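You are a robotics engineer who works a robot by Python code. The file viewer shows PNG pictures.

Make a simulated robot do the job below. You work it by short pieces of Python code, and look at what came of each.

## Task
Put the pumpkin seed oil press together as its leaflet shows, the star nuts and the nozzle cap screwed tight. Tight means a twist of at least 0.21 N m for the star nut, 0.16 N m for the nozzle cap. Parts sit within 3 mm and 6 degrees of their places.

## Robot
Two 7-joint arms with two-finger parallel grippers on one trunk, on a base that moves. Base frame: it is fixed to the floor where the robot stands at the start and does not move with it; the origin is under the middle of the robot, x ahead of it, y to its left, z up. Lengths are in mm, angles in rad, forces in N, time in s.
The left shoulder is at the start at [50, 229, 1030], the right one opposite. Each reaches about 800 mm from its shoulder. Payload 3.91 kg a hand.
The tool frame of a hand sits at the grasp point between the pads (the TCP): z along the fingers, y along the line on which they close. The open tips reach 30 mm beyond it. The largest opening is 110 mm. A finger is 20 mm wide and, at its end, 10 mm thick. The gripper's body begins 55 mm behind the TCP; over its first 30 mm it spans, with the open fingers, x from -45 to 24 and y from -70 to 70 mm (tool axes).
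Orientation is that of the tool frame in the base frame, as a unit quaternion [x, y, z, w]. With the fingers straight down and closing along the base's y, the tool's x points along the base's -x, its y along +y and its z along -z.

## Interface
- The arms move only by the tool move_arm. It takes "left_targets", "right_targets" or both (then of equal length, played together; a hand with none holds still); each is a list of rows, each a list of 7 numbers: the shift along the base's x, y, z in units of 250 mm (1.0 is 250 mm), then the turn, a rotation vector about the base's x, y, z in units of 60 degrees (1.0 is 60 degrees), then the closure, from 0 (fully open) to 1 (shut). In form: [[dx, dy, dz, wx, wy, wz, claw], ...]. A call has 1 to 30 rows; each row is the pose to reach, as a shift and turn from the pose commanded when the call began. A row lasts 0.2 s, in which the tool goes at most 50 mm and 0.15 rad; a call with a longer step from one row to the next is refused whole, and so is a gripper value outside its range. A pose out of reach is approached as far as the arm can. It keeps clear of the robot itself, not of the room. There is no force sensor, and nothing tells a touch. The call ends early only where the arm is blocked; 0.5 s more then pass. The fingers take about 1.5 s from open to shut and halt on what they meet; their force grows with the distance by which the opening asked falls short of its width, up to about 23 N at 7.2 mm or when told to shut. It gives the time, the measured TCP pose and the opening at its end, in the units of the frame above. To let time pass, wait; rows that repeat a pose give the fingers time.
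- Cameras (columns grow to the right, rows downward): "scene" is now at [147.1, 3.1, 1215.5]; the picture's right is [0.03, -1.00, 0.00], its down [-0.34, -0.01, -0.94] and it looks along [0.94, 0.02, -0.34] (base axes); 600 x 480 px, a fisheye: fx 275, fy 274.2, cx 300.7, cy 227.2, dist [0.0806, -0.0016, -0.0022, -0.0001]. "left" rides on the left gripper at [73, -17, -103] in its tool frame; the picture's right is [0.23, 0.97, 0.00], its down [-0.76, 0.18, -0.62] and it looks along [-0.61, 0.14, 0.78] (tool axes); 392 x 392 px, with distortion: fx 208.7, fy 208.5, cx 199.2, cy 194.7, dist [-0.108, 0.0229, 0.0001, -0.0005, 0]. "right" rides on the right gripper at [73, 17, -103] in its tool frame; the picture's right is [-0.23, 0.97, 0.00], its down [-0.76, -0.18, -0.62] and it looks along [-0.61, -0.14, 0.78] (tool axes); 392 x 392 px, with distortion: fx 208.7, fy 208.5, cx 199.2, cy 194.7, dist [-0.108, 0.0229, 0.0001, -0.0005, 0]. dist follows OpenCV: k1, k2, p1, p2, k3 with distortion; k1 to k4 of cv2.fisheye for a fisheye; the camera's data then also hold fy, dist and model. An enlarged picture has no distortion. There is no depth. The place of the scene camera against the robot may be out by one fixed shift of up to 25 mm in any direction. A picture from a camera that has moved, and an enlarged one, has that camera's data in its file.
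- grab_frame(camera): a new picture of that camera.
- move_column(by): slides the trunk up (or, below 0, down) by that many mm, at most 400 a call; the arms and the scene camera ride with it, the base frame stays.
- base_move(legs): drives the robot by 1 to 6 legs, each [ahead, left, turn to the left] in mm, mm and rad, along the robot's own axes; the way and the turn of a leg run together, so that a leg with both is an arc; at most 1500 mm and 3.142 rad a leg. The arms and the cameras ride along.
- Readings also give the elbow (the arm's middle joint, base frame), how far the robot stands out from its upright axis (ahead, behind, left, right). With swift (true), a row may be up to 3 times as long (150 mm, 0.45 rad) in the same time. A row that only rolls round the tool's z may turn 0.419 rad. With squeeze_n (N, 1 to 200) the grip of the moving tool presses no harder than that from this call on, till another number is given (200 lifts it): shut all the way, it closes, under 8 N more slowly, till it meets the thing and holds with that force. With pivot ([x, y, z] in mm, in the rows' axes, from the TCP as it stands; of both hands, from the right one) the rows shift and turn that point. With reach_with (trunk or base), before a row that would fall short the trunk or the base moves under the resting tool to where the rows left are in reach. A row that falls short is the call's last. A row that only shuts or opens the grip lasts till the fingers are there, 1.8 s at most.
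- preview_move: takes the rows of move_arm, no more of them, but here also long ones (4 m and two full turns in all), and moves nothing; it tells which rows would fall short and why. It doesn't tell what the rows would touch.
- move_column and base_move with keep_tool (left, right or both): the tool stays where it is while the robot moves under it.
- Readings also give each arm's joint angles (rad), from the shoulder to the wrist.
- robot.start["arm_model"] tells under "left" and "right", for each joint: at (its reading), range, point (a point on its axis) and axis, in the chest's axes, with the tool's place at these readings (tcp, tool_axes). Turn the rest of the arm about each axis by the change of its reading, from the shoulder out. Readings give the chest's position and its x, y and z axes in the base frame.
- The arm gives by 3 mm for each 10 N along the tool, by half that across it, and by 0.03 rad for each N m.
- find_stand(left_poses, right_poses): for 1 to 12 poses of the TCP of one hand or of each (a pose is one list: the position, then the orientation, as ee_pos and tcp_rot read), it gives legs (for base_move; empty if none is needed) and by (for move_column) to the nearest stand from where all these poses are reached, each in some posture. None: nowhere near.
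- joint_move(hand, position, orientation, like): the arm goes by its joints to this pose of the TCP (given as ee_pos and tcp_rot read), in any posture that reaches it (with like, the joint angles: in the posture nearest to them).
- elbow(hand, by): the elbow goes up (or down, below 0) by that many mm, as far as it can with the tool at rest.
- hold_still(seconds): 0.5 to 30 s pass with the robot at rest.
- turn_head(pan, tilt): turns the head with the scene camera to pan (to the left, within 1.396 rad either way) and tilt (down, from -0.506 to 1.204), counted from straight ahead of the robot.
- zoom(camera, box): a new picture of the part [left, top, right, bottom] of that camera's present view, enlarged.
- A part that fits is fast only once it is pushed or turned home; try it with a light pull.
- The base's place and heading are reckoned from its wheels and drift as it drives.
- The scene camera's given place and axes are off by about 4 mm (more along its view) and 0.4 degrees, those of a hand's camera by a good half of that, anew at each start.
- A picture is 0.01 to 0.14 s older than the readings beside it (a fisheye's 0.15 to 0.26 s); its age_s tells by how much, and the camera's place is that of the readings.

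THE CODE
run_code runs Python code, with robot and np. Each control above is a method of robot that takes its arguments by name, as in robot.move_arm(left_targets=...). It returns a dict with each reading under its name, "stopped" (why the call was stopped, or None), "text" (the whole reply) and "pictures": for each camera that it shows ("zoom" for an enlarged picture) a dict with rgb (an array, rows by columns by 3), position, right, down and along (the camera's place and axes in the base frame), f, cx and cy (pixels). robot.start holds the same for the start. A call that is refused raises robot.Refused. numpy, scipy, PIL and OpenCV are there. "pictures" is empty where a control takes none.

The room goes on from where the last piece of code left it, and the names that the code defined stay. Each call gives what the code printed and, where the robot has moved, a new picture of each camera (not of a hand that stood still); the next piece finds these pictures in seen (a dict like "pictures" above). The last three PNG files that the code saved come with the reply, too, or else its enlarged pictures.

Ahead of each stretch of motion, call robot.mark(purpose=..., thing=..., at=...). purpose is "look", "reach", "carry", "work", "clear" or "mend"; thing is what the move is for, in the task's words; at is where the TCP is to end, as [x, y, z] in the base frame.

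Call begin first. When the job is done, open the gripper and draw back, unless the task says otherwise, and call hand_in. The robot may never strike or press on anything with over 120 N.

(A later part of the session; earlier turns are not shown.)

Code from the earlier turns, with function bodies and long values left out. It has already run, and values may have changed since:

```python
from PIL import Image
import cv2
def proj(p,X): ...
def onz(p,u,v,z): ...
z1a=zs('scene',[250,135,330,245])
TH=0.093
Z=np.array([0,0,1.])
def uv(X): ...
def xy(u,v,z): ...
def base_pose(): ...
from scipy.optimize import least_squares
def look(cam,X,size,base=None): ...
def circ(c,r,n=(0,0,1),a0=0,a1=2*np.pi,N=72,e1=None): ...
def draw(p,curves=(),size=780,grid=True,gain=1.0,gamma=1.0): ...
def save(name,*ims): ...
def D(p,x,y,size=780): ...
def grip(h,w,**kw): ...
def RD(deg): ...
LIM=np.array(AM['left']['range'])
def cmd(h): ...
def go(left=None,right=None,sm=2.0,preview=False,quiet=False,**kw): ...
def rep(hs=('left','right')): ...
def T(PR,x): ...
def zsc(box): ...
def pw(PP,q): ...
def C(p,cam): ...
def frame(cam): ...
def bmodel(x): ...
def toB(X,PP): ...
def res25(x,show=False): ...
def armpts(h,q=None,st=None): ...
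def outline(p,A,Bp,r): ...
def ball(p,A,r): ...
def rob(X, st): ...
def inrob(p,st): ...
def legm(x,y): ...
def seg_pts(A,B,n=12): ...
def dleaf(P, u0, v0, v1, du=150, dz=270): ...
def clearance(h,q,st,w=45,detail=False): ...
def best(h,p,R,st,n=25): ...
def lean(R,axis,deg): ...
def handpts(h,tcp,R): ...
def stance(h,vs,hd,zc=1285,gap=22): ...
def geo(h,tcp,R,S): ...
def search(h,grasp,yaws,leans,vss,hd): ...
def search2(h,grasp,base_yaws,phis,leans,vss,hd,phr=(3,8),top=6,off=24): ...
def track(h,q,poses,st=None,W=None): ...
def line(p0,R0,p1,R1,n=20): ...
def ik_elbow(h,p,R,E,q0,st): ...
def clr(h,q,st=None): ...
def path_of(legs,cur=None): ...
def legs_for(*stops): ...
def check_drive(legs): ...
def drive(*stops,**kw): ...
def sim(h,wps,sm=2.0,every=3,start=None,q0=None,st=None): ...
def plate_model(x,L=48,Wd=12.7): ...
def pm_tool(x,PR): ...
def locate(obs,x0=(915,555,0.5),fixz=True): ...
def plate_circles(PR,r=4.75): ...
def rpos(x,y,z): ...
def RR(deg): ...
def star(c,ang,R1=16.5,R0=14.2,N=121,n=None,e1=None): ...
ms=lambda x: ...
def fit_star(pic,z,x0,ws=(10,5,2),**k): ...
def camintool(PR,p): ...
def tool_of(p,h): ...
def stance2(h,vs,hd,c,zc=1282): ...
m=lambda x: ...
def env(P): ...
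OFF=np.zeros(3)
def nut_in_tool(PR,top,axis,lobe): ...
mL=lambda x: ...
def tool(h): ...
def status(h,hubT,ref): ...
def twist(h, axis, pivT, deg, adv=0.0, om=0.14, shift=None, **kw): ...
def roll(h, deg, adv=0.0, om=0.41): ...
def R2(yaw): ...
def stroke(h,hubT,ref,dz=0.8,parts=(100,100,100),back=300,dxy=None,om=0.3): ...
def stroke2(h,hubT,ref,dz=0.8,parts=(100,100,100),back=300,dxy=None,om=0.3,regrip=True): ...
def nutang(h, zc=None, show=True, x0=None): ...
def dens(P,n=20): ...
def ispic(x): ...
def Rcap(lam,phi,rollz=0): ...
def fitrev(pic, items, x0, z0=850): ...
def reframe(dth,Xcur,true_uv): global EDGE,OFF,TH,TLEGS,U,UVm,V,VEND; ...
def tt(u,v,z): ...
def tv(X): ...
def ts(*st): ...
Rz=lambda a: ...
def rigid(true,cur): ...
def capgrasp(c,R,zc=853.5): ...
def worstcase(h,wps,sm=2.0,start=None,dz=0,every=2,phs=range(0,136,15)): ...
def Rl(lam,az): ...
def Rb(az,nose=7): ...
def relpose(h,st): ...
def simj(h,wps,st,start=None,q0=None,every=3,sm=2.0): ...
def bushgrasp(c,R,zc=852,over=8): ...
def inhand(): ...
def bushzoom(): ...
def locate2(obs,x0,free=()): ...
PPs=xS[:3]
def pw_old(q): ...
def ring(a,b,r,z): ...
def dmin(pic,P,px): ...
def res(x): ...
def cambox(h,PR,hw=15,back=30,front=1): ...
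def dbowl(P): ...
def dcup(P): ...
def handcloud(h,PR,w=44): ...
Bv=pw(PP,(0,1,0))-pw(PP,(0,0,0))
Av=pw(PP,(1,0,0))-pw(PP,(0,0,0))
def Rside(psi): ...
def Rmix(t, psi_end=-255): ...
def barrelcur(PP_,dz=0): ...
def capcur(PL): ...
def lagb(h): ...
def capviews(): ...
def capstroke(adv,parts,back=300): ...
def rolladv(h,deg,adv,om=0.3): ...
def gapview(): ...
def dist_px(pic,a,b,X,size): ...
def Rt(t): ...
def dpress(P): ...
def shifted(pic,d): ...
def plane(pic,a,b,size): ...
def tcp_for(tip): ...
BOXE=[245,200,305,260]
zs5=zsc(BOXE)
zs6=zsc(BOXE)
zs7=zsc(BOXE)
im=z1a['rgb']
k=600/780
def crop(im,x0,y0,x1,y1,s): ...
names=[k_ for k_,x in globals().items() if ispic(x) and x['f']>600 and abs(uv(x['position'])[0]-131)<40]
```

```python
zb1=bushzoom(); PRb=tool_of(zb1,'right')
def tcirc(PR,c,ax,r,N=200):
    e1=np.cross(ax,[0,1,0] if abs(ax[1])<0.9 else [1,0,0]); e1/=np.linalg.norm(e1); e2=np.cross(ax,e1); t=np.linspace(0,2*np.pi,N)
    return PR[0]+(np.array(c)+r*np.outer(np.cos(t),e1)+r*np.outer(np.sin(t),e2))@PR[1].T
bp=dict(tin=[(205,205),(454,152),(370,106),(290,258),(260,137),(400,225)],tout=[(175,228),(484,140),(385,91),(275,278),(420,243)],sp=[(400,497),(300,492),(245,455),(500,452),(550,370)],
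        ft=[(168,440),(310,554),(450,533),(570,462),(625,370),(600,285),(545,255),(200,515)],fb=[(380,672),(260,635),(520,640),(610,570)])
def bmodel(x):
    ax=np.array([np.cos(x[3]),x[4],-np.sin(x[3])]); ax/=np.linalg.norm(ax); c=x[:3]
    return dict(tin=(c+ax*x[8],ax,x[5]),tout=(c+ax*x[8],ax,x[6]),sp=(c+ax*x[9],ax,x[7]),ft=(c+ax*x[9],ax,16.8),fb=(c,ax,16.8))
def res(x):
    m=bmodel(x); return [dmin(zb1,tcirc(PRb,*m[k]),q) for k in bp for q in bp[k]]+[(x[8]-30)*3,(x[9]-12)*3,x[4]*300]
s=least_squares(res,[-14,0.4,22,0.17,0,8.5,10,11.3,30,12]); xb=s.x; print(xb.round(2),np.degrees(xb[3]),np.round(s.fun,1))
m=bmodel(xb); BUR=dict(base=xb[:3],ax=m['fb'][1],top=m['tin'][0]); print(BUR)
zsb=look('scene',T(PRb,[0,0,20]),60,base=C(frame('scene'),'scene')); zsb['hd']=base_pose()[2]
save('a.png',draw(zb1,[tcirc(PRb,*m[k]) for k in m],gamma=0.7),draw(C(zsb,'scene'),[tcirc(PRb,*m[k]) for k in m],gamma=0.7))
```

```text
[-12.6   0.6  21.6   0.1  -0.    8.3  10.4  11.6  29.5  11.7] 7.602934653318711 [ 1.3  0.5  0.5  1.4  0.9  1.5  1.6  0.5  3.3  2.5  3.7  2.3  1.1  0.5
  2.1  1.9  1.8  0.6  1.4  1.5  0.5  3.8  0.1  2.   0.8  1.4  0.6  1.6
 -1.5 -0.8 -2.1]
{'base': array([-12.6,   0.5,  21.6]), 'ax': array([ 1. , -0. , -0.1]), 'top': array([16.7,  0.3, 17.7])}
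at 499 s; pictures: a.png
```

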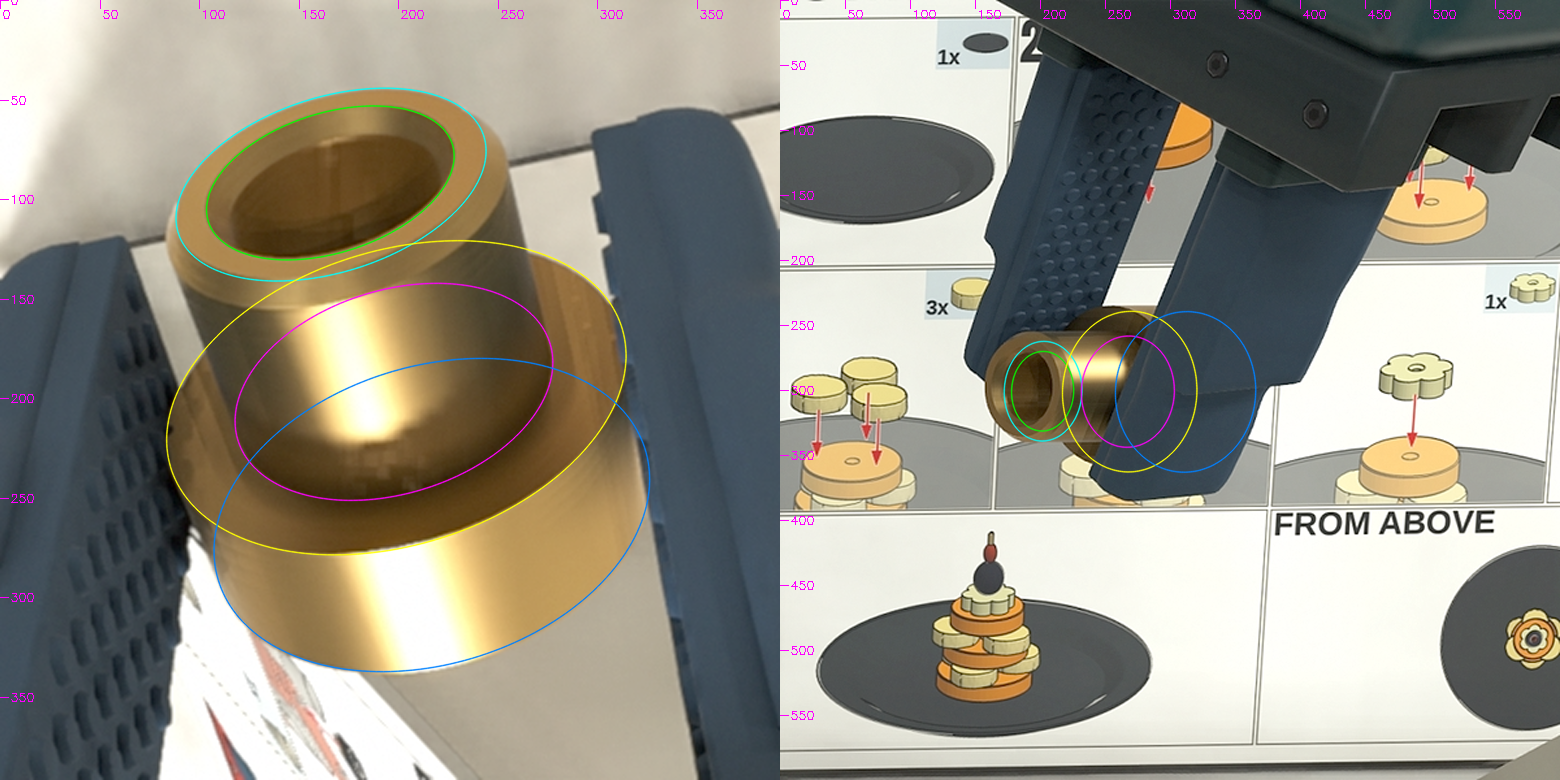

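```python
PP=np.array([915.5,541.5,-0.4]); PP[:2]=uv(pw(PP,(0,-3.2,0)))[:2]   # along the barrel the hands found it 3 mm further right
dSc=pw(PP,(0,0,0))-pw(PPs,(0,0,0))
RB=RD(-90+PP[2]); a_=RB@BUR['ax']; RB=lean(RB,Av,-np.degrees(np.arcsin(a_[2]))); print(uv(RB@BUR['ax']).round(3))
def tcpB(top): return top-RB@BUR['top']
preB=tcpB(pw(PP,(0,-78,979)))
Wl=[dict(d=-Bv*8+Z*25,v=20),dict(d=Z*85-Av*40,w=30),dict(p=tt(770,720,1130),R=RD(135),w=45)]
Wr=[dict(t=5),dict(p=preB-Bv*45+Z*25-Av*20,R=RB),dict(p=preB,v=20)]
sim('left',Wl,every=0); sim('right',Wr,every=0)
robot.mark(purpose='carry',thing='bush',at=preB.tolist())
go(left=Wl,right=Wr)
def bushview():
    zr=look('right',pw(PP,(0,-65,980)),90); PR=tool_of(zr,'right'); m=bmodel(xb)
    cur=[np.array([pw(PP,(0,b_,979.3)) for b_ in np.linspace(-68,-31,5)]),circ(pw(PP,(0,-48.5,979.3)),7.3,n=Bv),tcirc(PR,*m['tin']),circ(pw(PP,(0,-31,980)),17,n=Bv)]
    print('bush top',toB(T(PR,BUR['top']),PP).round(1))
    return zr,draw(zr,cur,gamma=0.8),draw(zsc([255,200,315,260]))
zr,a,b=bushview(); save('a.png',a,b)
```

```text
[-0.  1.  0.]
worst {'fore': 283, 'upper': 258, 'hand': 207, 'tip': 123, 'lim': 0.12, 'err': -0.0}
worst {'fore': 109, 'upper': 99, 'hand': 131, 'tip': 119, 'lim': 0.04, 'err': -0.0}
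left uvz [ 774.4  704.7 1129.5] err [-1.5 -0.2 -0.5] roterr deg [-0.4 -0.1  0.1] w 44.5 j [2.06, 0.96, -1.58, 1.77, -1.2, 1.89, 0.09] elb [ 578.9  909.2 1215.8]
right uvz [913.7 444.1 999. ] err [-0.8 -2.1  0.2] roterr deg [ 0.  -0.   0.3] w 33.3 j [1.78, -0.07, -1.78, 0.84, -1.35, 1.66, -0.69] elb [ 711.8  248.1 1186.5]
t 503.8 chest [ 357.8  438.2 1126.1]
bush top [ -0.5 -79.6 980.3]
at 504 s; pictures: scene, right, left, a.png
```

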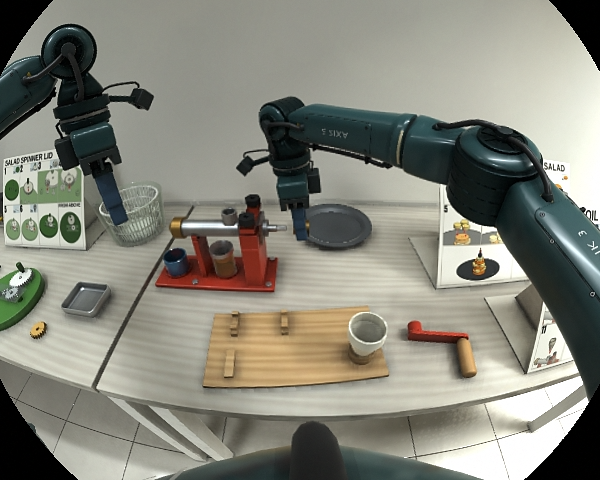

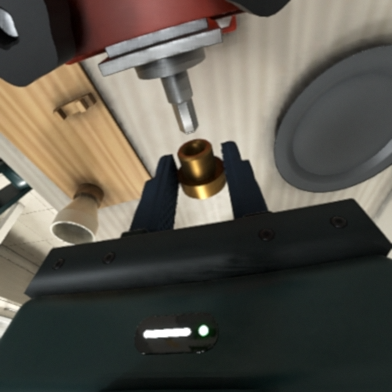

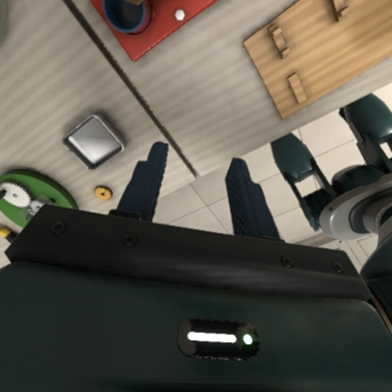

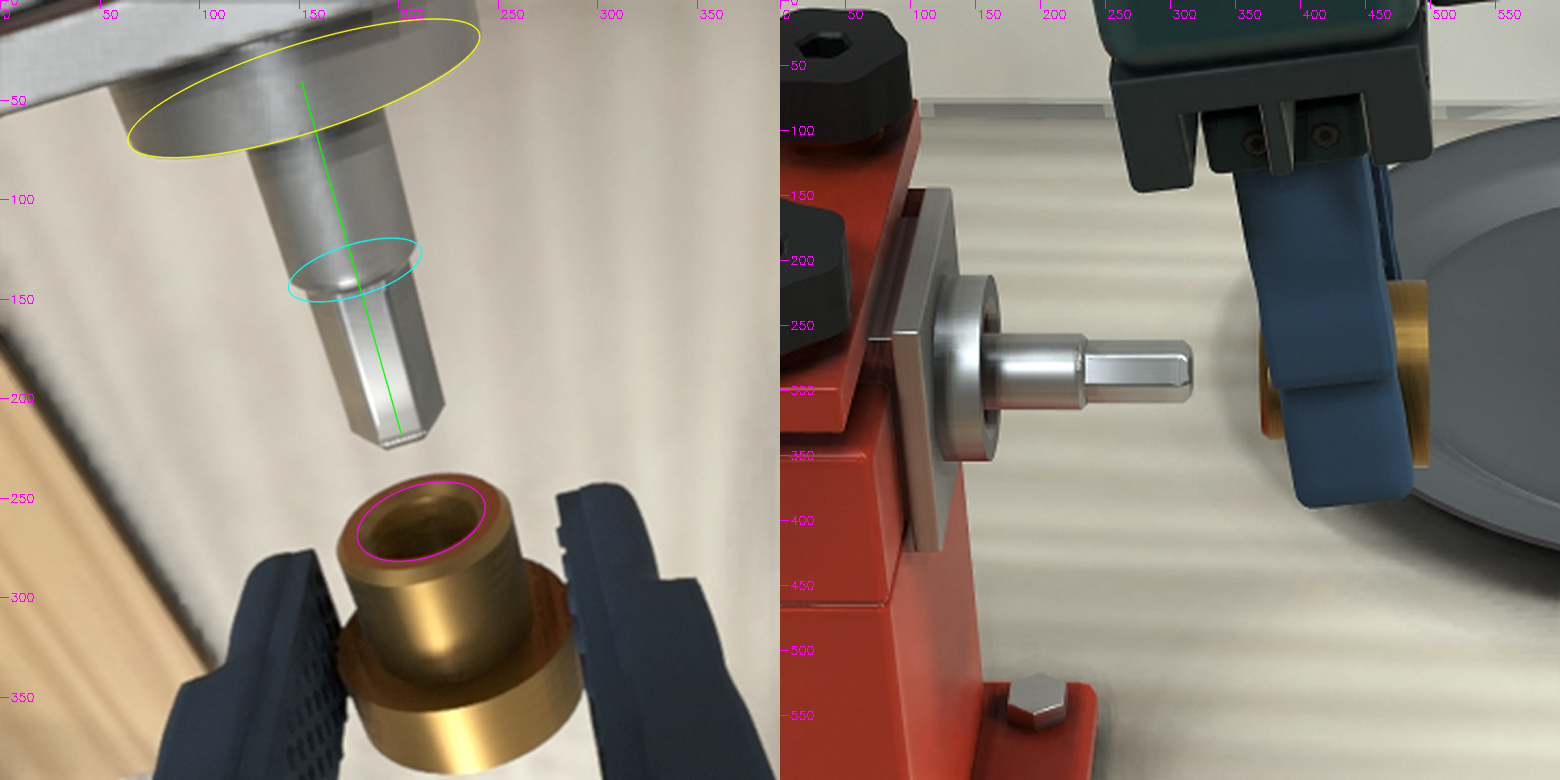

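```python
robot.mark(purpose='work',thing='bush',at=(cmd('right')[0]+Bv*50).tolist())
lagb('right')
go(right=[dict(d=Bv*10+Av*0.2,v=10),dict(d=Bv*30,v=6)],sm=1,quiet=True); lagb('right')
zr,a,b=bushview(); save('a.png',a,b)
```

```text
cmd b [ -0.3 -92.2 998.8] cam-cmd [-0.4 -1.6  1.3] read-cmd [-0.8 -2.1  0.2] rot in tool [0.03, -0.07, -0.37] [-0.06, 0.05, -0.29] w 33.3 j7 -0.686
cmd b [ -0.1 -52.2 998.8] cam-cmd [ 0.5 -0.8  0.3] read-cmd [ 0.3 -1.   0.4] rot in tool [-0.11, -0.09, -0.48] [-0.06, 0.05, -0.29] w 33.3 j7 -0.738
bush top [  0.6 -38.8 979.3]
at 506 s; pictures: scene, right, a.png
```

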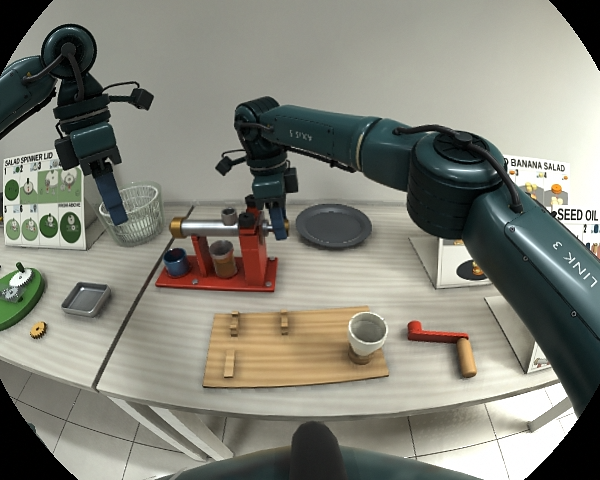

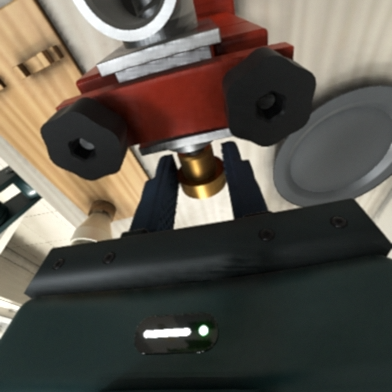

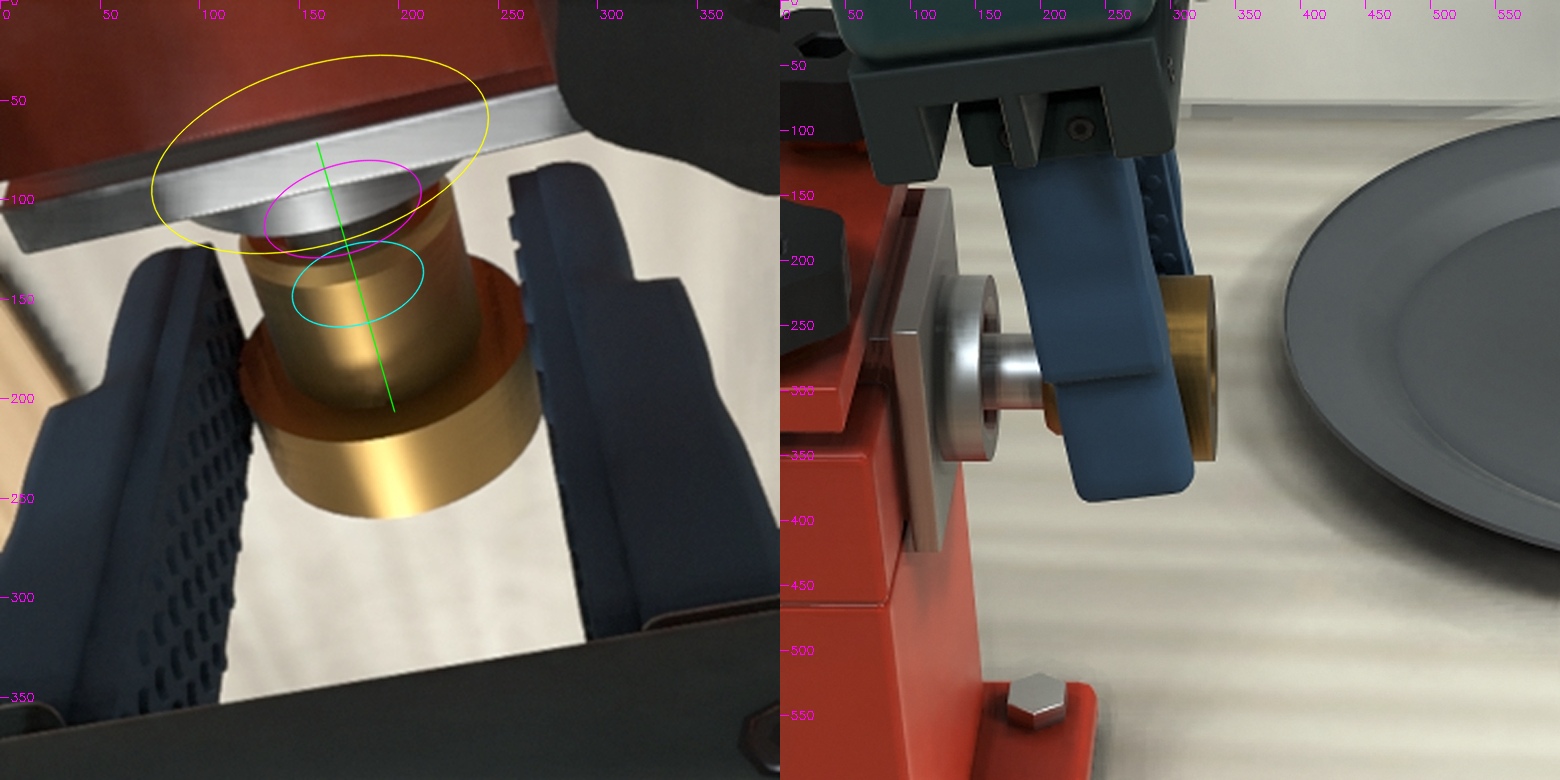

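```python
go(right=[dict(d=Bv*14.5+Z*0.2-Av*0.3,v=4)],sm=1,quiet=True); lagb('right')
zr,a,b=bushview(); save('a.png',a,b)
```

```text
cmd b [ -0.4 -37.7 999. ] cam-cmd [ 0.5 -2.7  1. ] read-cmd [ 0.4 -2.6  0.5] rot in tool [-0.12, -0.14, -0.24] [-0.22, -0.12, -0.28] w 33.3 j7 -0.77
bush top [  0.4 -26.2 980.1]
at 507 s; pictures: scene, right, a.png
```

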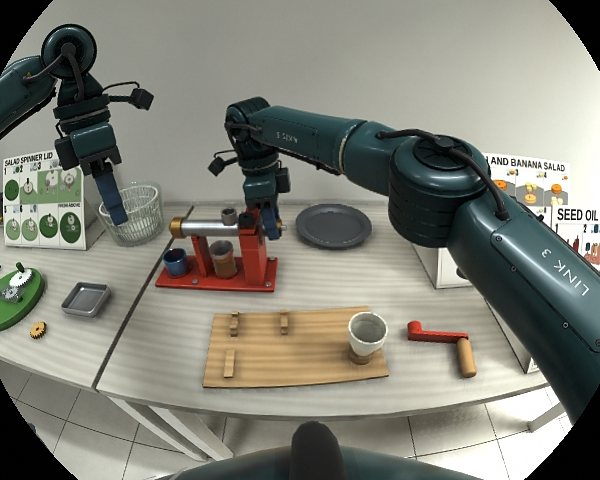

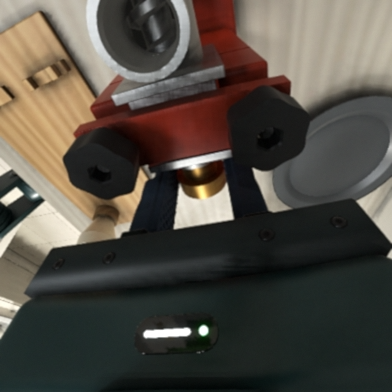

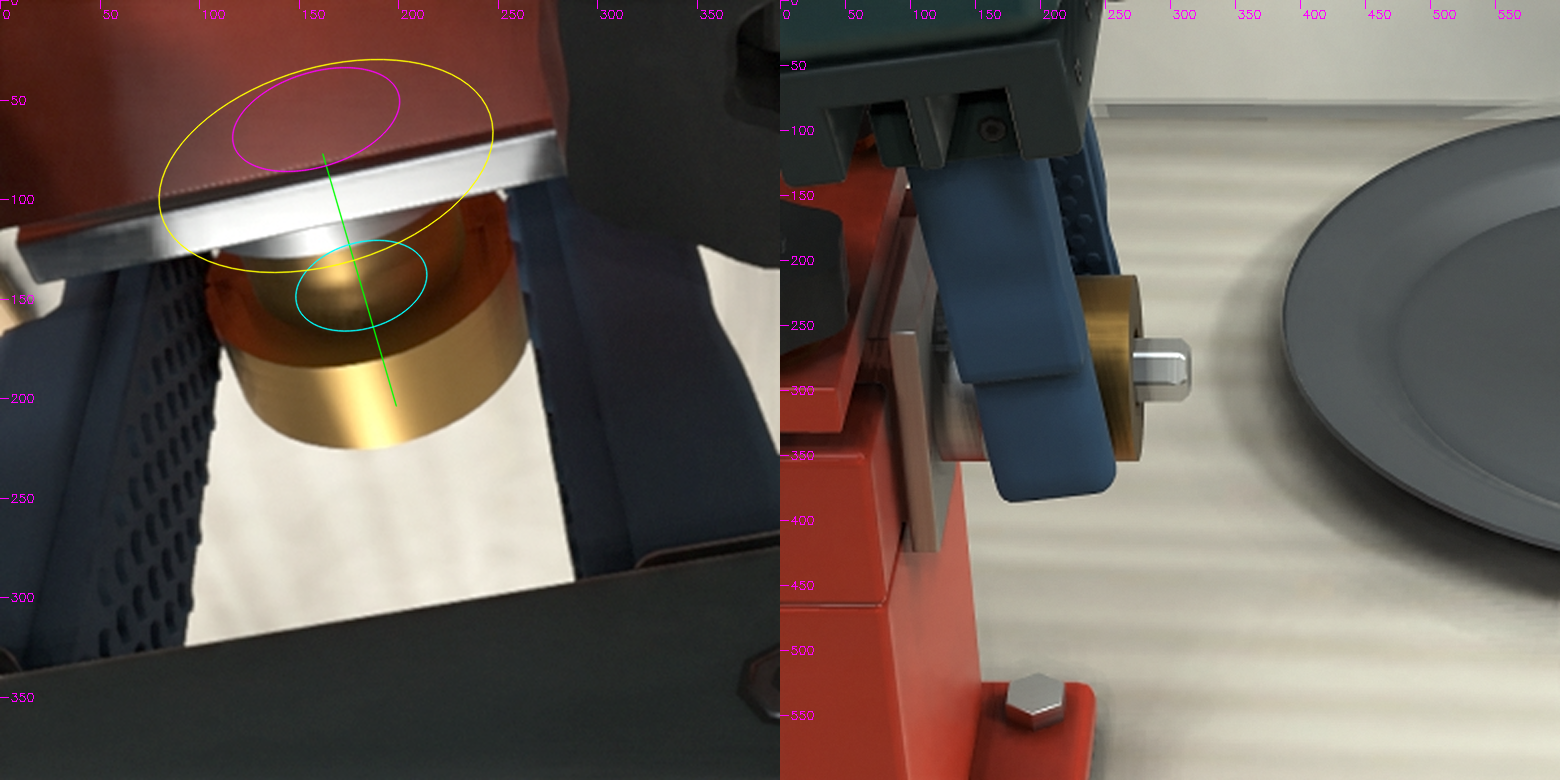

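```python
RV=RD(-90+PP[2]); pB=pw(PP,(-0.4,-67.5,998.5))
go(right=[dict(w=42,t=2),dict(p=pB,R=RV,v=16)],sm=0.7,quiet=True)
grip('right',20); lagb('right')
a0=draw(zsc([255,200,315,260]))
go(right=[dict(p=pw(PP,(-0.4,-48,998.5)),v=4)],sm=1,quiet=True); lagb('right')
zr=look('right',pw(PP,(0,-45,980)),80)
save('a.png',a0,draw(zsc([255,200,315,260]))); save('b.png',draw(zr,gamma=0.8))
```

```text
right width 20.4
cmd b [ -0.4 -67.5 998.5] cam-cmd [-1.6 -1.7  1.9] read-cmd [-1.   0.2  0.4] rot in tool [-0.22, 0.02, 0.01] [-0.33, 0.15, -0.04] w 20.4 j7 -0.667
cmd b [ -0.4 -48.  998.5] cam-cmd [-1.7 -4.5 -0.1] read-cmd [-1.6 -3.2 -0.1] rot in tool [-0.05, -0.38, 0.15] [-0.06, -0.41, 0.05] w 20.4 j7 -0.686
at 511 s; pictures: scene, right, a.png, b.png
```

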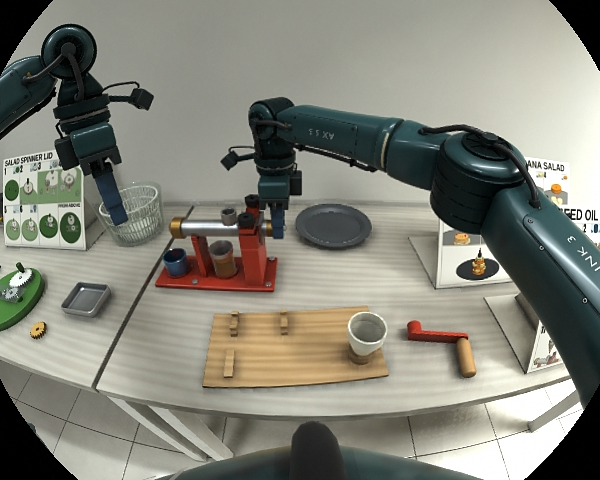

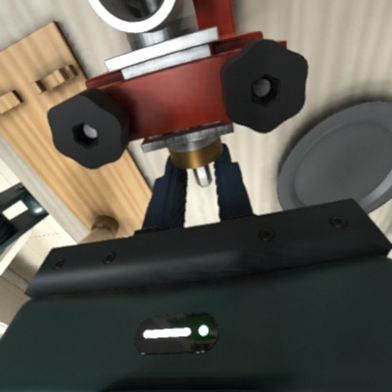

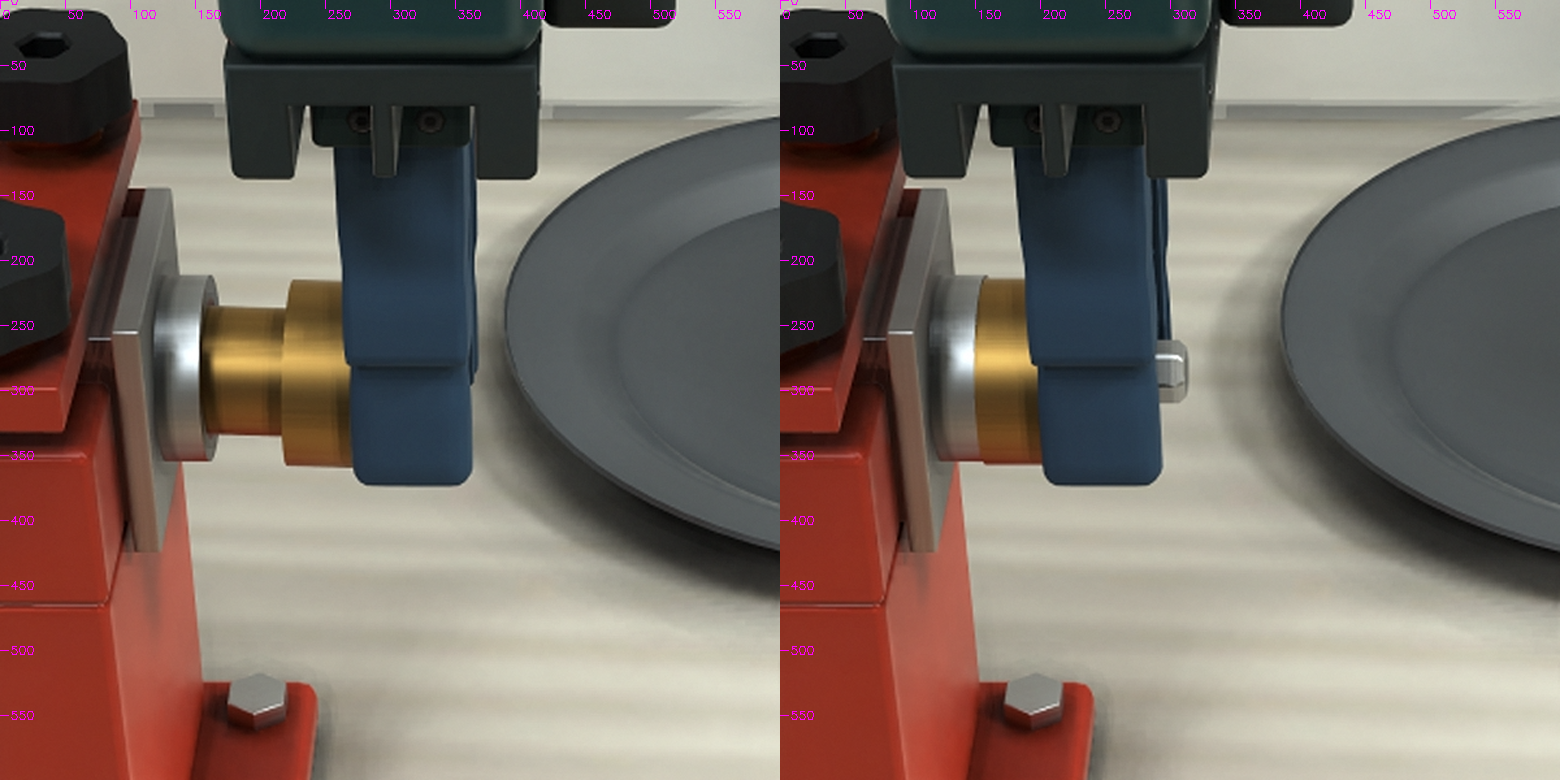

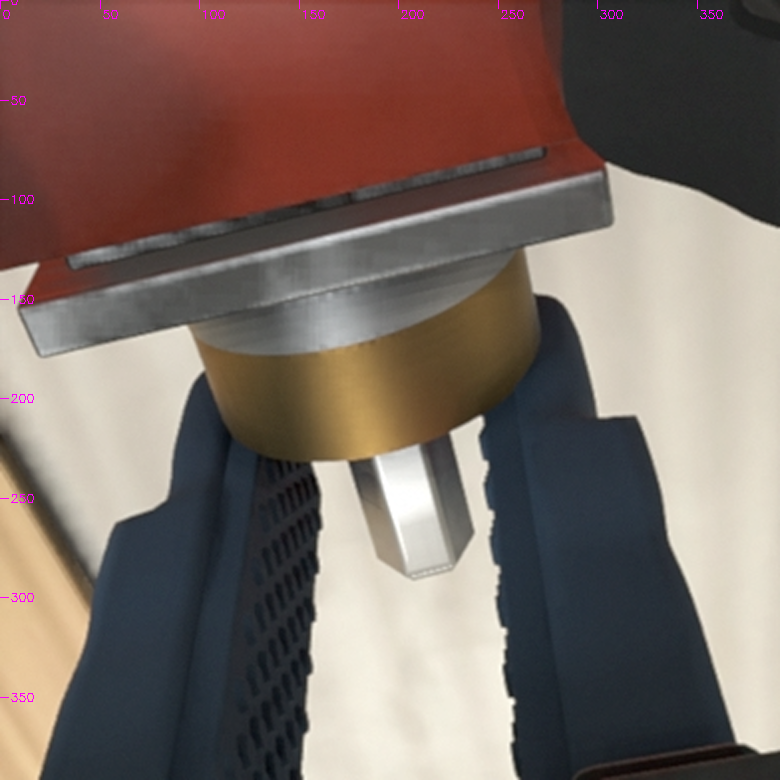

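```python
s=frame('scene'); z1=zsc([395,305,485,395]); z2=zsc([325,285,415,375])
save('a.png',draw(s,size=1100))
save('b.png',draw(z1),draw(z2))
rep()
print(LIM)
```

```text
left uvz [ 773.6  705.  1130.5] err [-2.3  0.1  0.5] roterr deg [-0.3 -0.1 -0. ] w 44.5 j [2.06, 0.96, -1.58, 1.77, -1.2, 1.89, 0.09] elb [ 577.3  911.9 1215.8]
right uvz [913.1 487.1 998.4] err [-1.6 -3.2 -0.1] roterr deg [-0.4 -0.1 -0. ] w 20.4 j [1.75, -0.13, -1.72, 0.75, -1.33, 1.59, -0.69] elb [ 706.8  272.3 1179.1]
t 510.7 chest [ 357.9  437.5 1127.1]
[[-1.2  3. ]
 [-0.4  2.6]
 [-2.6  2.6]
 [ 0.   2.5]
 [-2.9  2.9]
 [-2.   2. ]
 [-3.   3. ]]
at 511 s; pictures: a.png, b.png
```

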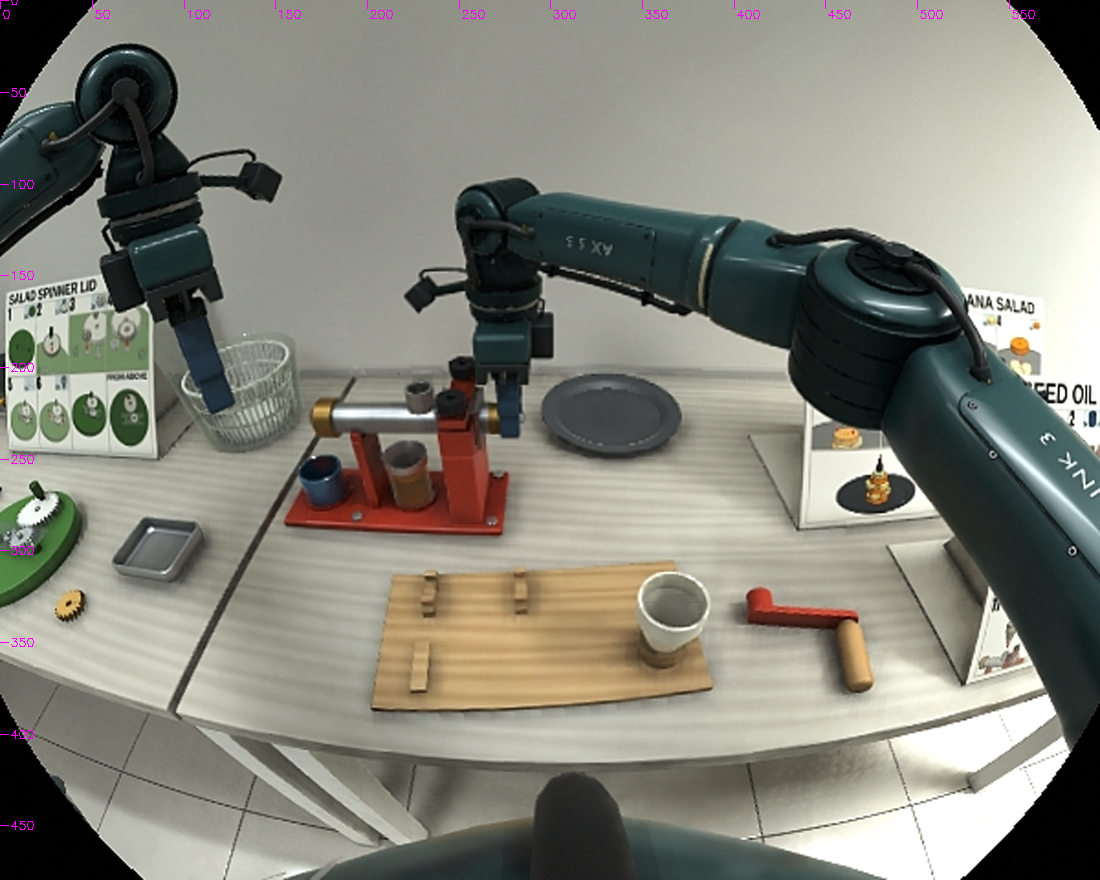

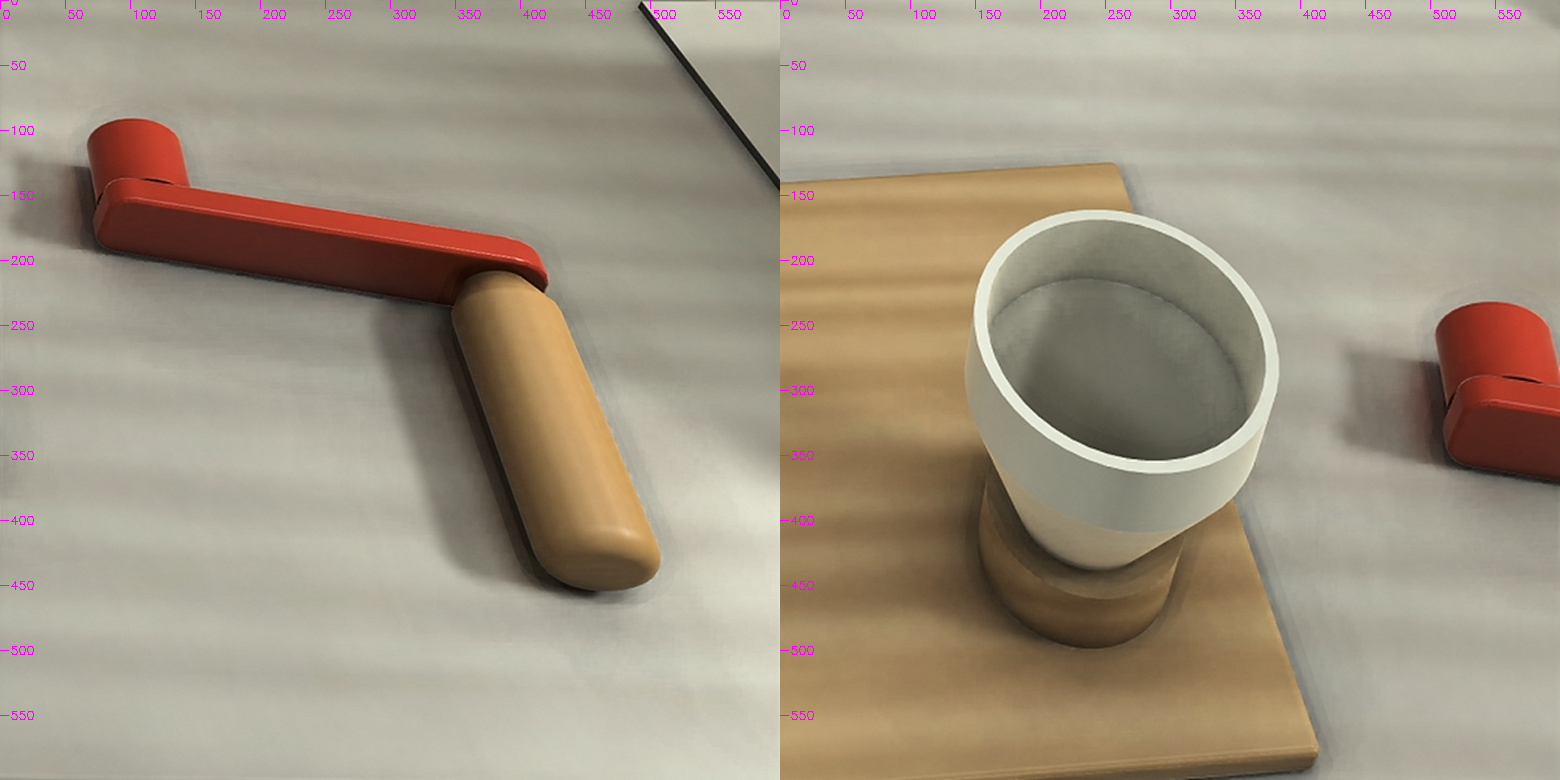

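```python
P1=shifted(C(z1,'scene'),dSc)
ZT=850.8
for nm,(x,y,z_) in dict(hubtop_far=(130,119,ZT+24),armtop_near_L=(135,200,ZT+22),armtop_near_R=(500,257,ZT+22),armtop_far_L=(190,185,ZT+22),armtop_far_R=(510,238,ZT+22),armbot_L=(115,250,ZT+2),armbot_R=(450,305,ZT+2),hend=(598,558,ZT+11),hstart=(505,305,ZT+11)).items():
    print(nm,uv(onz(*D(P1,x,y),z_)).round(1))
def crank_curves(c,ax,ad,rh=12,Lh=19,th=8,wa=20,La=92,rk=11,Lk=72):
    # c: centre of the arm plate on the hub axis; ax: towards the socket; ad: along the arm
    e=np.cross(ax,ad); cv=[circ(c+ax*(th/2+Lh),rh,ax),circ(c+ax*th/2,rh,ax)]
    for s_ in(1,-1):
        cv.append(np.array([c+ax*s_*th/2+ad*d+e*w for d,w in((-10,wa/2),(La+10,wa/2),(La+10,-wa/2),(-10,-wa/2),(-10,wa/2))]))
    cv+= [circ(c+ad*La-ax*th/2,rk,ax),circ(c+ad*La-ax*(th/2+Lk),rk,ax)]
    return cv
print(OFF,dSc)
```

```text
hubtop_far [767.8 232.  874.8]
armtop_near_L [742.8 239.  872.8]
armtop_near_R [726.5 145.3 872.8]
armtop_far_L [747.6 221.6 872.8]
armtop_far_R [732.2 139.4 872.8]
armbot_L [739.9 240.7 852.8]
armbot_R [724.3 152.8 852.8]
hend [656.  156.1 861.8]
hstart [719.2 143.7 861.8]
[  5.9 -15.1   0. ] [-2.  -7.3  0. ]
at 511 s; pictures: none, as the robot has not moved
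```

```python
from scipy.optimize import least_squares, minimize
def crank_parts(c,ax,ad,g):
    rh,Lh,th,wa,La,ea,rk,Lk,e0=g
    e=np.cross(ax,ad)
    hub=np.vstack([circ(c+ax*(th/2+Lh),rh,ax,N=48),circ(c+ax*th/2,rh,ax,N=48)])
    rr=3.0
    cor=[]
    for d,sd in((-e0+rr,-1),(La+ea-rr,1)):
        for sw in(1,-1):
            for t in np.linspace(0,np.pi/2,5):
                for s_ in(1,-1): cor.append(c+ax*s_*th/2+ad*(d+sd*rr*np.cos(t))+e*sw*(wa/2-rr+rr*np.sin(t)))
    arm=np.array(cor)
    k=c+ad*La
    hd=np.vstack([circ(k-ax*(th/2+1+dd),rk-dr,ax,N=48) for dd,dr in((0,3),(1,1),(3,0),(Lk-3,0),(Lk-1,1),(Lk,3))])
    return hub,arm,hd
def hulls(p,parts):
    out=[]
    for P in parts:
        q=proj(p,P).astype(np.float32); out.append(cv2.convexHull(q)[:,0,:])
    return out
def render(p,parts,ss=2):
    H,W=p['rgb'].shape[:2]; ms=[]
    for hq in hulls(p,parts):
        m=np.zeros((H,W),np.uint8); cv2.fillConvexPoly(m,np.round(hq*16).astype(np.int32),255,cv2.LINE_AA,4); ms.append(m/255.)
    return ms
rgb=P1['rgb'].astype(float)
red=(rgb[...,0]>1.7*rgb[...,1])&(rgb[...,0]>50)&(rgb[...,1]<1.35*rgb[...,2]+8)
wood=(~red)&(rgb[...,0]>1.45*rgb[...,2])&(rgb[...,0]>45)
def cpose(x):
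    yaw=TH+np.radians(x[2]); ax=np.array([np.cos(yaw),np.sin(yaw),0]); ad=np.array([np.sin(yaw),-np.cos(yaw),0])
    return xy(x[0],x[1],ZT+x[3]),ax,ad
def cost(x):
    c,ax,ad=cpose(x); h_,a_,k_=render(P1,crank_parts(c,ax,ad,[x[3]]+list(x[4:])))
    mr=np.maximum(h_,a_)*(1-k_)
    return np.abs(mr-red).sum()+np.abs(k_-wood).sum()
x0=np.array([746,232,-10,11.5,19,7,20,90,10,11,68,10.])
r=minimize(cost,x0,method='Powell',options=dict(xtol=0.02,ftol=1e-4,maxiter=12))
xc=r.x; print(xc.round(1),r.fun,red.sum(),wood.sum())
c,ax,ad=cpose(xc)
im=draw(P1)
for hq in hulls(P1,crank_parts(c,ax,ad,[xc[3]]+list(xc[4:]))): cv2.polylines(im,[(((hq+.5)*1.3-.5)*16).astype(np.int32)],True,(0,255,0),1,cv2.LINE_AA,4)
m=np.zeros_like(P1['rgb']); m[red]=(255,0,0); m[wood]=(255,255,0)
save('a.png',im,cv2.resize(m,(780,780)))
```

```text
[743.7 232.5 -10.1  12.4  19.    9.2  19.3  90.   10.4  12.7  70.4  12.4] 3826.771933871588 19439 22945
at 511 s; pictures: a.png
```

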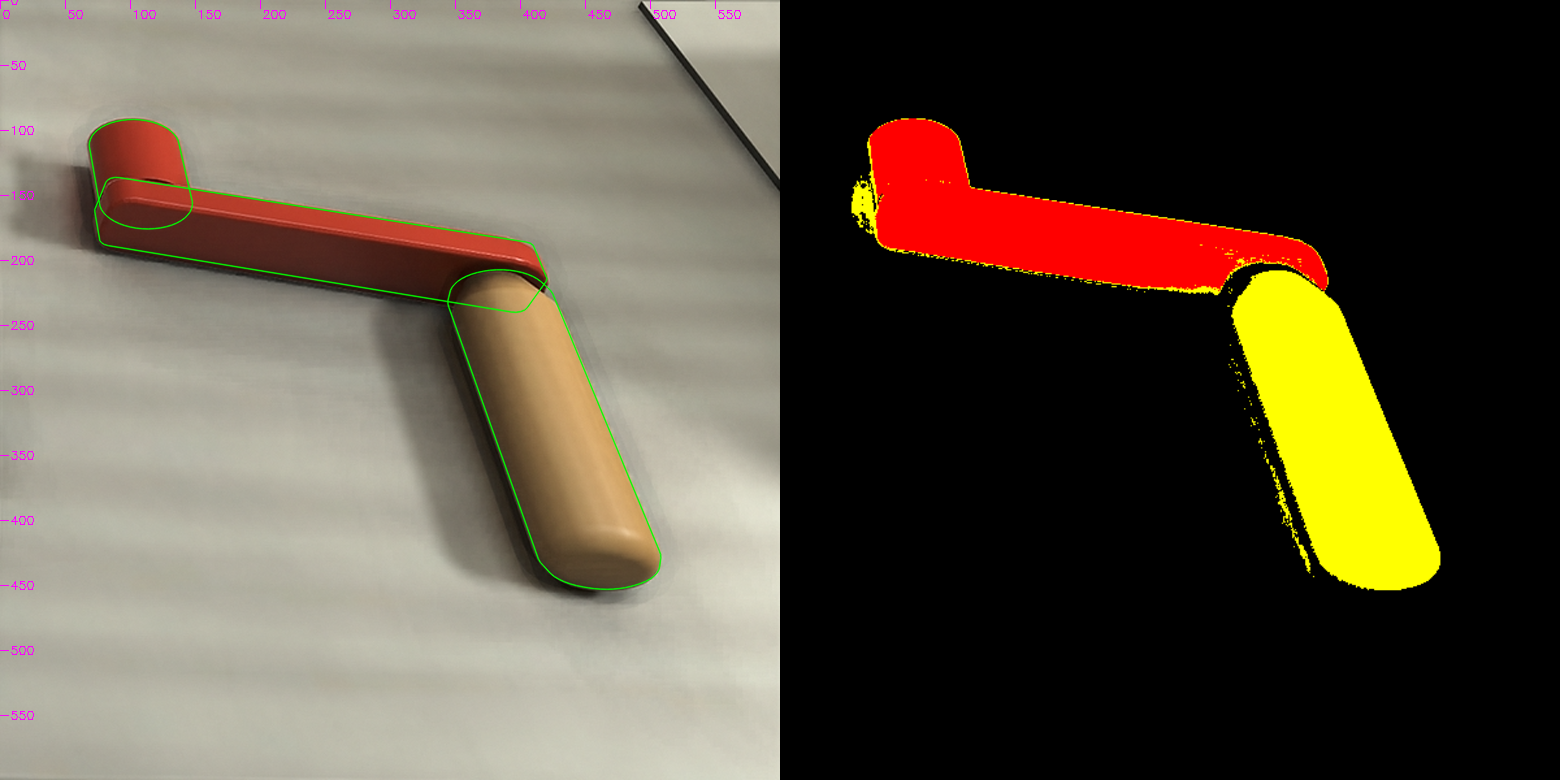

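```python
cC,axC,adC=cpose(xc)
DG=58
G=cC+adC*DG; G[2]=ZT+3.5+30
RG=RD(-90+xc[2])
p0=cmd('right')[0]
w1=[dict(p=p0-Bv*5,v=10),dict(p=p0-Bv*22+Z*55,v=30),dict(p=G+Z*75,R=RG,w=40)]
q=sim('right',w1,every=3)
q1=sim('right',[dict(p=G)],start=(G+Z*75,RG),q0=q,every=0)
def Rho(az,dn=0):
    # tool z horizontal towards azimuth az, camera up
    a=TH+np.radians(az); z_=np.array([np.cos(a),np.sin(a),0]); x=Z; return np.stack([x,np.cross(z_,x),z_],1)
for az in (50,60,70,80):
  for P in (xy(760,400,1000),xy(760,440,1010)):
    print('az',az,uv(P))
    q2=sim('right',[dict(p=G+Z*50),dict(p=P,R=Rho(az))],start=(G,RG),q0=q1,every=100)
```

```text
0 [ 914.7  487.9 1000.3] [1.75, -0.13, -1.71, 0.75, -1.32, 1.59, -0.69] [ 708.  270. 1179.] {'fore': 204, 'upper': 194, 'hand': 204, 'tip': 120, 'lim': 0.27, 'err': -0.0}
3 [ 902.8  450.1 1044.8] [1.84, 0.02, -1.68, 0.95, -1.29, 1.64, -0.63] [ 708.  223. 1207.] {'fore': 173, 'upper': 163, 'hand': 249, 'tip': 165, 'lim': 0.36, 'err': -0.0}
6 [ 840.3  348.1 1014.8] [1.85, 0.45, -1.71, 1.56, -1.32, 1.56, -0.4] [ 685.   91. 1204.] {'fore': 102, 'upper': 92, 'hand': 183, 'tip': 135, 'lim': 0.45, 'err': -0.0}
9 [775.8 243.7 981.3] [1.86, 0.85, -1.77, 1.96, -1.39, 1.52, -0.35] [ 619.  -12. 1184.] {'fore': 102, 'upper': 131, 'hand': 140, 'tip': 101, 'lim': 0.49, 'err': -0.0}
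12 [733.5 175.4 959.3] [1.86, 1.13, -1.82, 2.14, -1.47, 1.52, -0.4] [ 552.  -64. 1164.] {'fore': 100, 'upper': 178, 'hand': 81, 'tip': 79, 'lim': 0.37, 'err': -0.0}
worst {'fore': 100, 'upper': 92, 'hand': 81, 'tip': 79, 'lim': 0.27, 'err': -0.0}
worst {'fore': 74, 'upper': 159, 'hand': 81, 'tip': 4, 'lim': 0.37, 'err': -0.0}
az 50 [ 760.  400. 1000.]
0 [733.5 175.4 895.6] [1.73, 1.12, -1.9, 2.13, -1.61, 1.38, -0.39] [ 559.  -62. 1144.] {'fore': 77, 'upper': 163, 'hand': 82, 'tip': 16, 'lim': 0.38, 'err': -0.0}
14 [ 760.  400. 1000.] [0.65, 0.92, -1.11, 2.37, -3.44, 0.43, 1.24] [537. -27. 971.] {'fore': 92, 'upper': 95, 'hand': 104, 'tip': 150, 'lim': -0.57, 'err': -0.0}
worst {'fore': 77, 'upper': 95, 'hand': 82, 'tip': 16, 'lim': -0.57, 'err': -0.0}
az 50 [ 760.  440. 1010.]
0 [733.5 175.4 895.6] [1.73, 1.12, -1.9, 2.13, -1.61, 1.38, -0.39] [ 559.  -62. 1144.] {'fore': 77, 'upper': 163, 'hand': 82, 'tip': 16, 'lim': 0.38, 'err': -0.0}
14 [ 760.  440. 1010.] [0.77, 0.78, -1.23, 2.35, -3.41, 0.57, 1.21] [576.   4. 964.] {'fore': 68, 'upper': 58, 'hand': 114, 'tip': 160, 'lim': -0.55, 'err': -0.0}
worst {'fore': 68, 'upper': 58, 'hand': 82, 'tip': 16, 'lim': -0.55, 'err': -0.0}
az 60 [ 760.  400. 1000.]
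0 [733.5 175.4 895.2] [1.73, 1.12, -1.9, 2.13, -1.61, 1.38, -0.39] [ 559.  -62. 1144.] {'fore': 77, 'upper': 163, 'hand': 82, 'tip': 15, 'lim': 0.38, 'err': -0.0}
14 [ 760.  400. 1000.] [0.61, 0.94, -1.01, 2.29, -2.84, 0.17, 0.69] [529. -31. 971.] {'fore': 85, 'upper': 102, 'hand': 104, 'tip': 150, 'lim': 0.02, 'err': -0.0}
worst {'fore': 77, 'upper': 102, 'hand': 82, 'tip': 15, 'lim': 0.02, 'err': -0.0}
az 60 [ 760.  440. 1010.]
0 [733.5 175.4 895.2] [1.73, 1.12, -1.9, 2.13, -1.61, 1.38, -0.39] [ 559.  -62. 1144.] {'fore': 77, 'upper': 163, 'hand': 82, 'tip': 15, 'lim': 0.38, 'err': -0.0}
14 [ 760.  440. 1010.] [0.71, 0.81, -1.1, 2.28, -3.0, 0.3, 0.85] [563.  -3. 961.] {'fore': 71, 'upper': 67, 'hand': 114, 'tip': 160, 'lim': -0.14, 'err': -0.0}
worst {'fore': 71, 'upper': 67, 'hand': 82, 'tip': 15, 'lim': -0.14, 'err': -0.0}
az 70 [ 760.  400. 1000.]
0 [733.5 175.4 895. ] [1.73, 1.12, -1.9, 2.13, -1.61, 1.38, -0.39] [ 559.  -62. 1144.] {'fore': 77, 'upper': 163, 'hand': 82, 'tip': 15, 'lim': 0.38, 'err': -0.0}
14 [ 760.  400. 1000.] [0.76, 0.98, -1.12, 2.19, -0.82, 0.12, -1.23] [544. -39. 997.] {'fore': 71, 'upper': 102, 'hand': 104, 'tip': 150, 'lim': 0.32, 'err': -0.0}
worst {'fore': 71, 'upper': 102, 'hand': 82, 'tip': 15, 'lim': 0.27, 'err': -0.0}
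az 70 [ 760.  440. 1010.]
0 [733.5 175.4 895. ] [1.73, 1.12, -1.9, 2.13, -1.61, 1.38, -0.39] [ 559.  -62. 1144.] {'fore': 77, 'upper': 163, 'hand': 82, 'tip': 15, 'lim': 0.38, 'err': -0.0}
14 [ 760.  440. 1010.] [0.9, 0.87, -1.26, 2.19, -2.28, 0.07, 0.25] [580. -16. 999.] {'fore': 65, 'upper': 72, 'hand': 114, 'tip': 160, 'lim': 0.32, 'err': -0.0}
worst {'fore': 65, 'upper': 72, 'hand': 82, 'tip': 15, 'lim': 0.25, 'err': -0.0}
az 80 [ 760.  400. 1000.]
0 [733.5 175.4 894.9] [1.73, 1.12, -1.9, 2.13, -1.61, 1.38, -0.39] [ 559.  -62. 1144.] {'fore': 77, 'upper': 163, 'hand': 82, 'tip': 15, 'lim': 0.38, 'err': -0.0}
14 [ 760.  400. 1000.] [0.87, 0.97, -1.19, 2.08, -0.43, 0.36, -1.58] [ 559.  -36. 1009.] {'fore': 55, 'upper': 95, 'hand': 104, 'tip': 150, 'lim': 0.43, 'err': -0.0}
worst {'fore': 55, 'upper': 95, 'hand': 82, 'tip': 15, 'lim': 0.35, 'err': -0.0}
az 80 [ 760.  440. 1010.]
0 [733.5 175.4 894.9] [1.73, 1.12, -1.9, 2.13, -1.61, 1.38, -0.39] [ 559.  -62. 1144.] {'fore': 77, 'upper': 163, 'hand': 82, 'tip': 15, 'lim': 0.38, 'err': -0.0}
14 [ 760.  440. 1010.] [0.9, 0.85, -1.2, 2.08, -0.71, 0.27, -1.29] [584. -12. 997.] {'fore': 54, 'upper': 67, 'hand': 114, 'tip': 160, 'lim': 0.43, 'err': -0.0}
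worst {'fore': 54, 'upper': 67, 'hand': 82, 'tip': 15, 'lim': 0.33, 'err': -0.0}
at 511 s; pictures: none, as the robot has not moved
```

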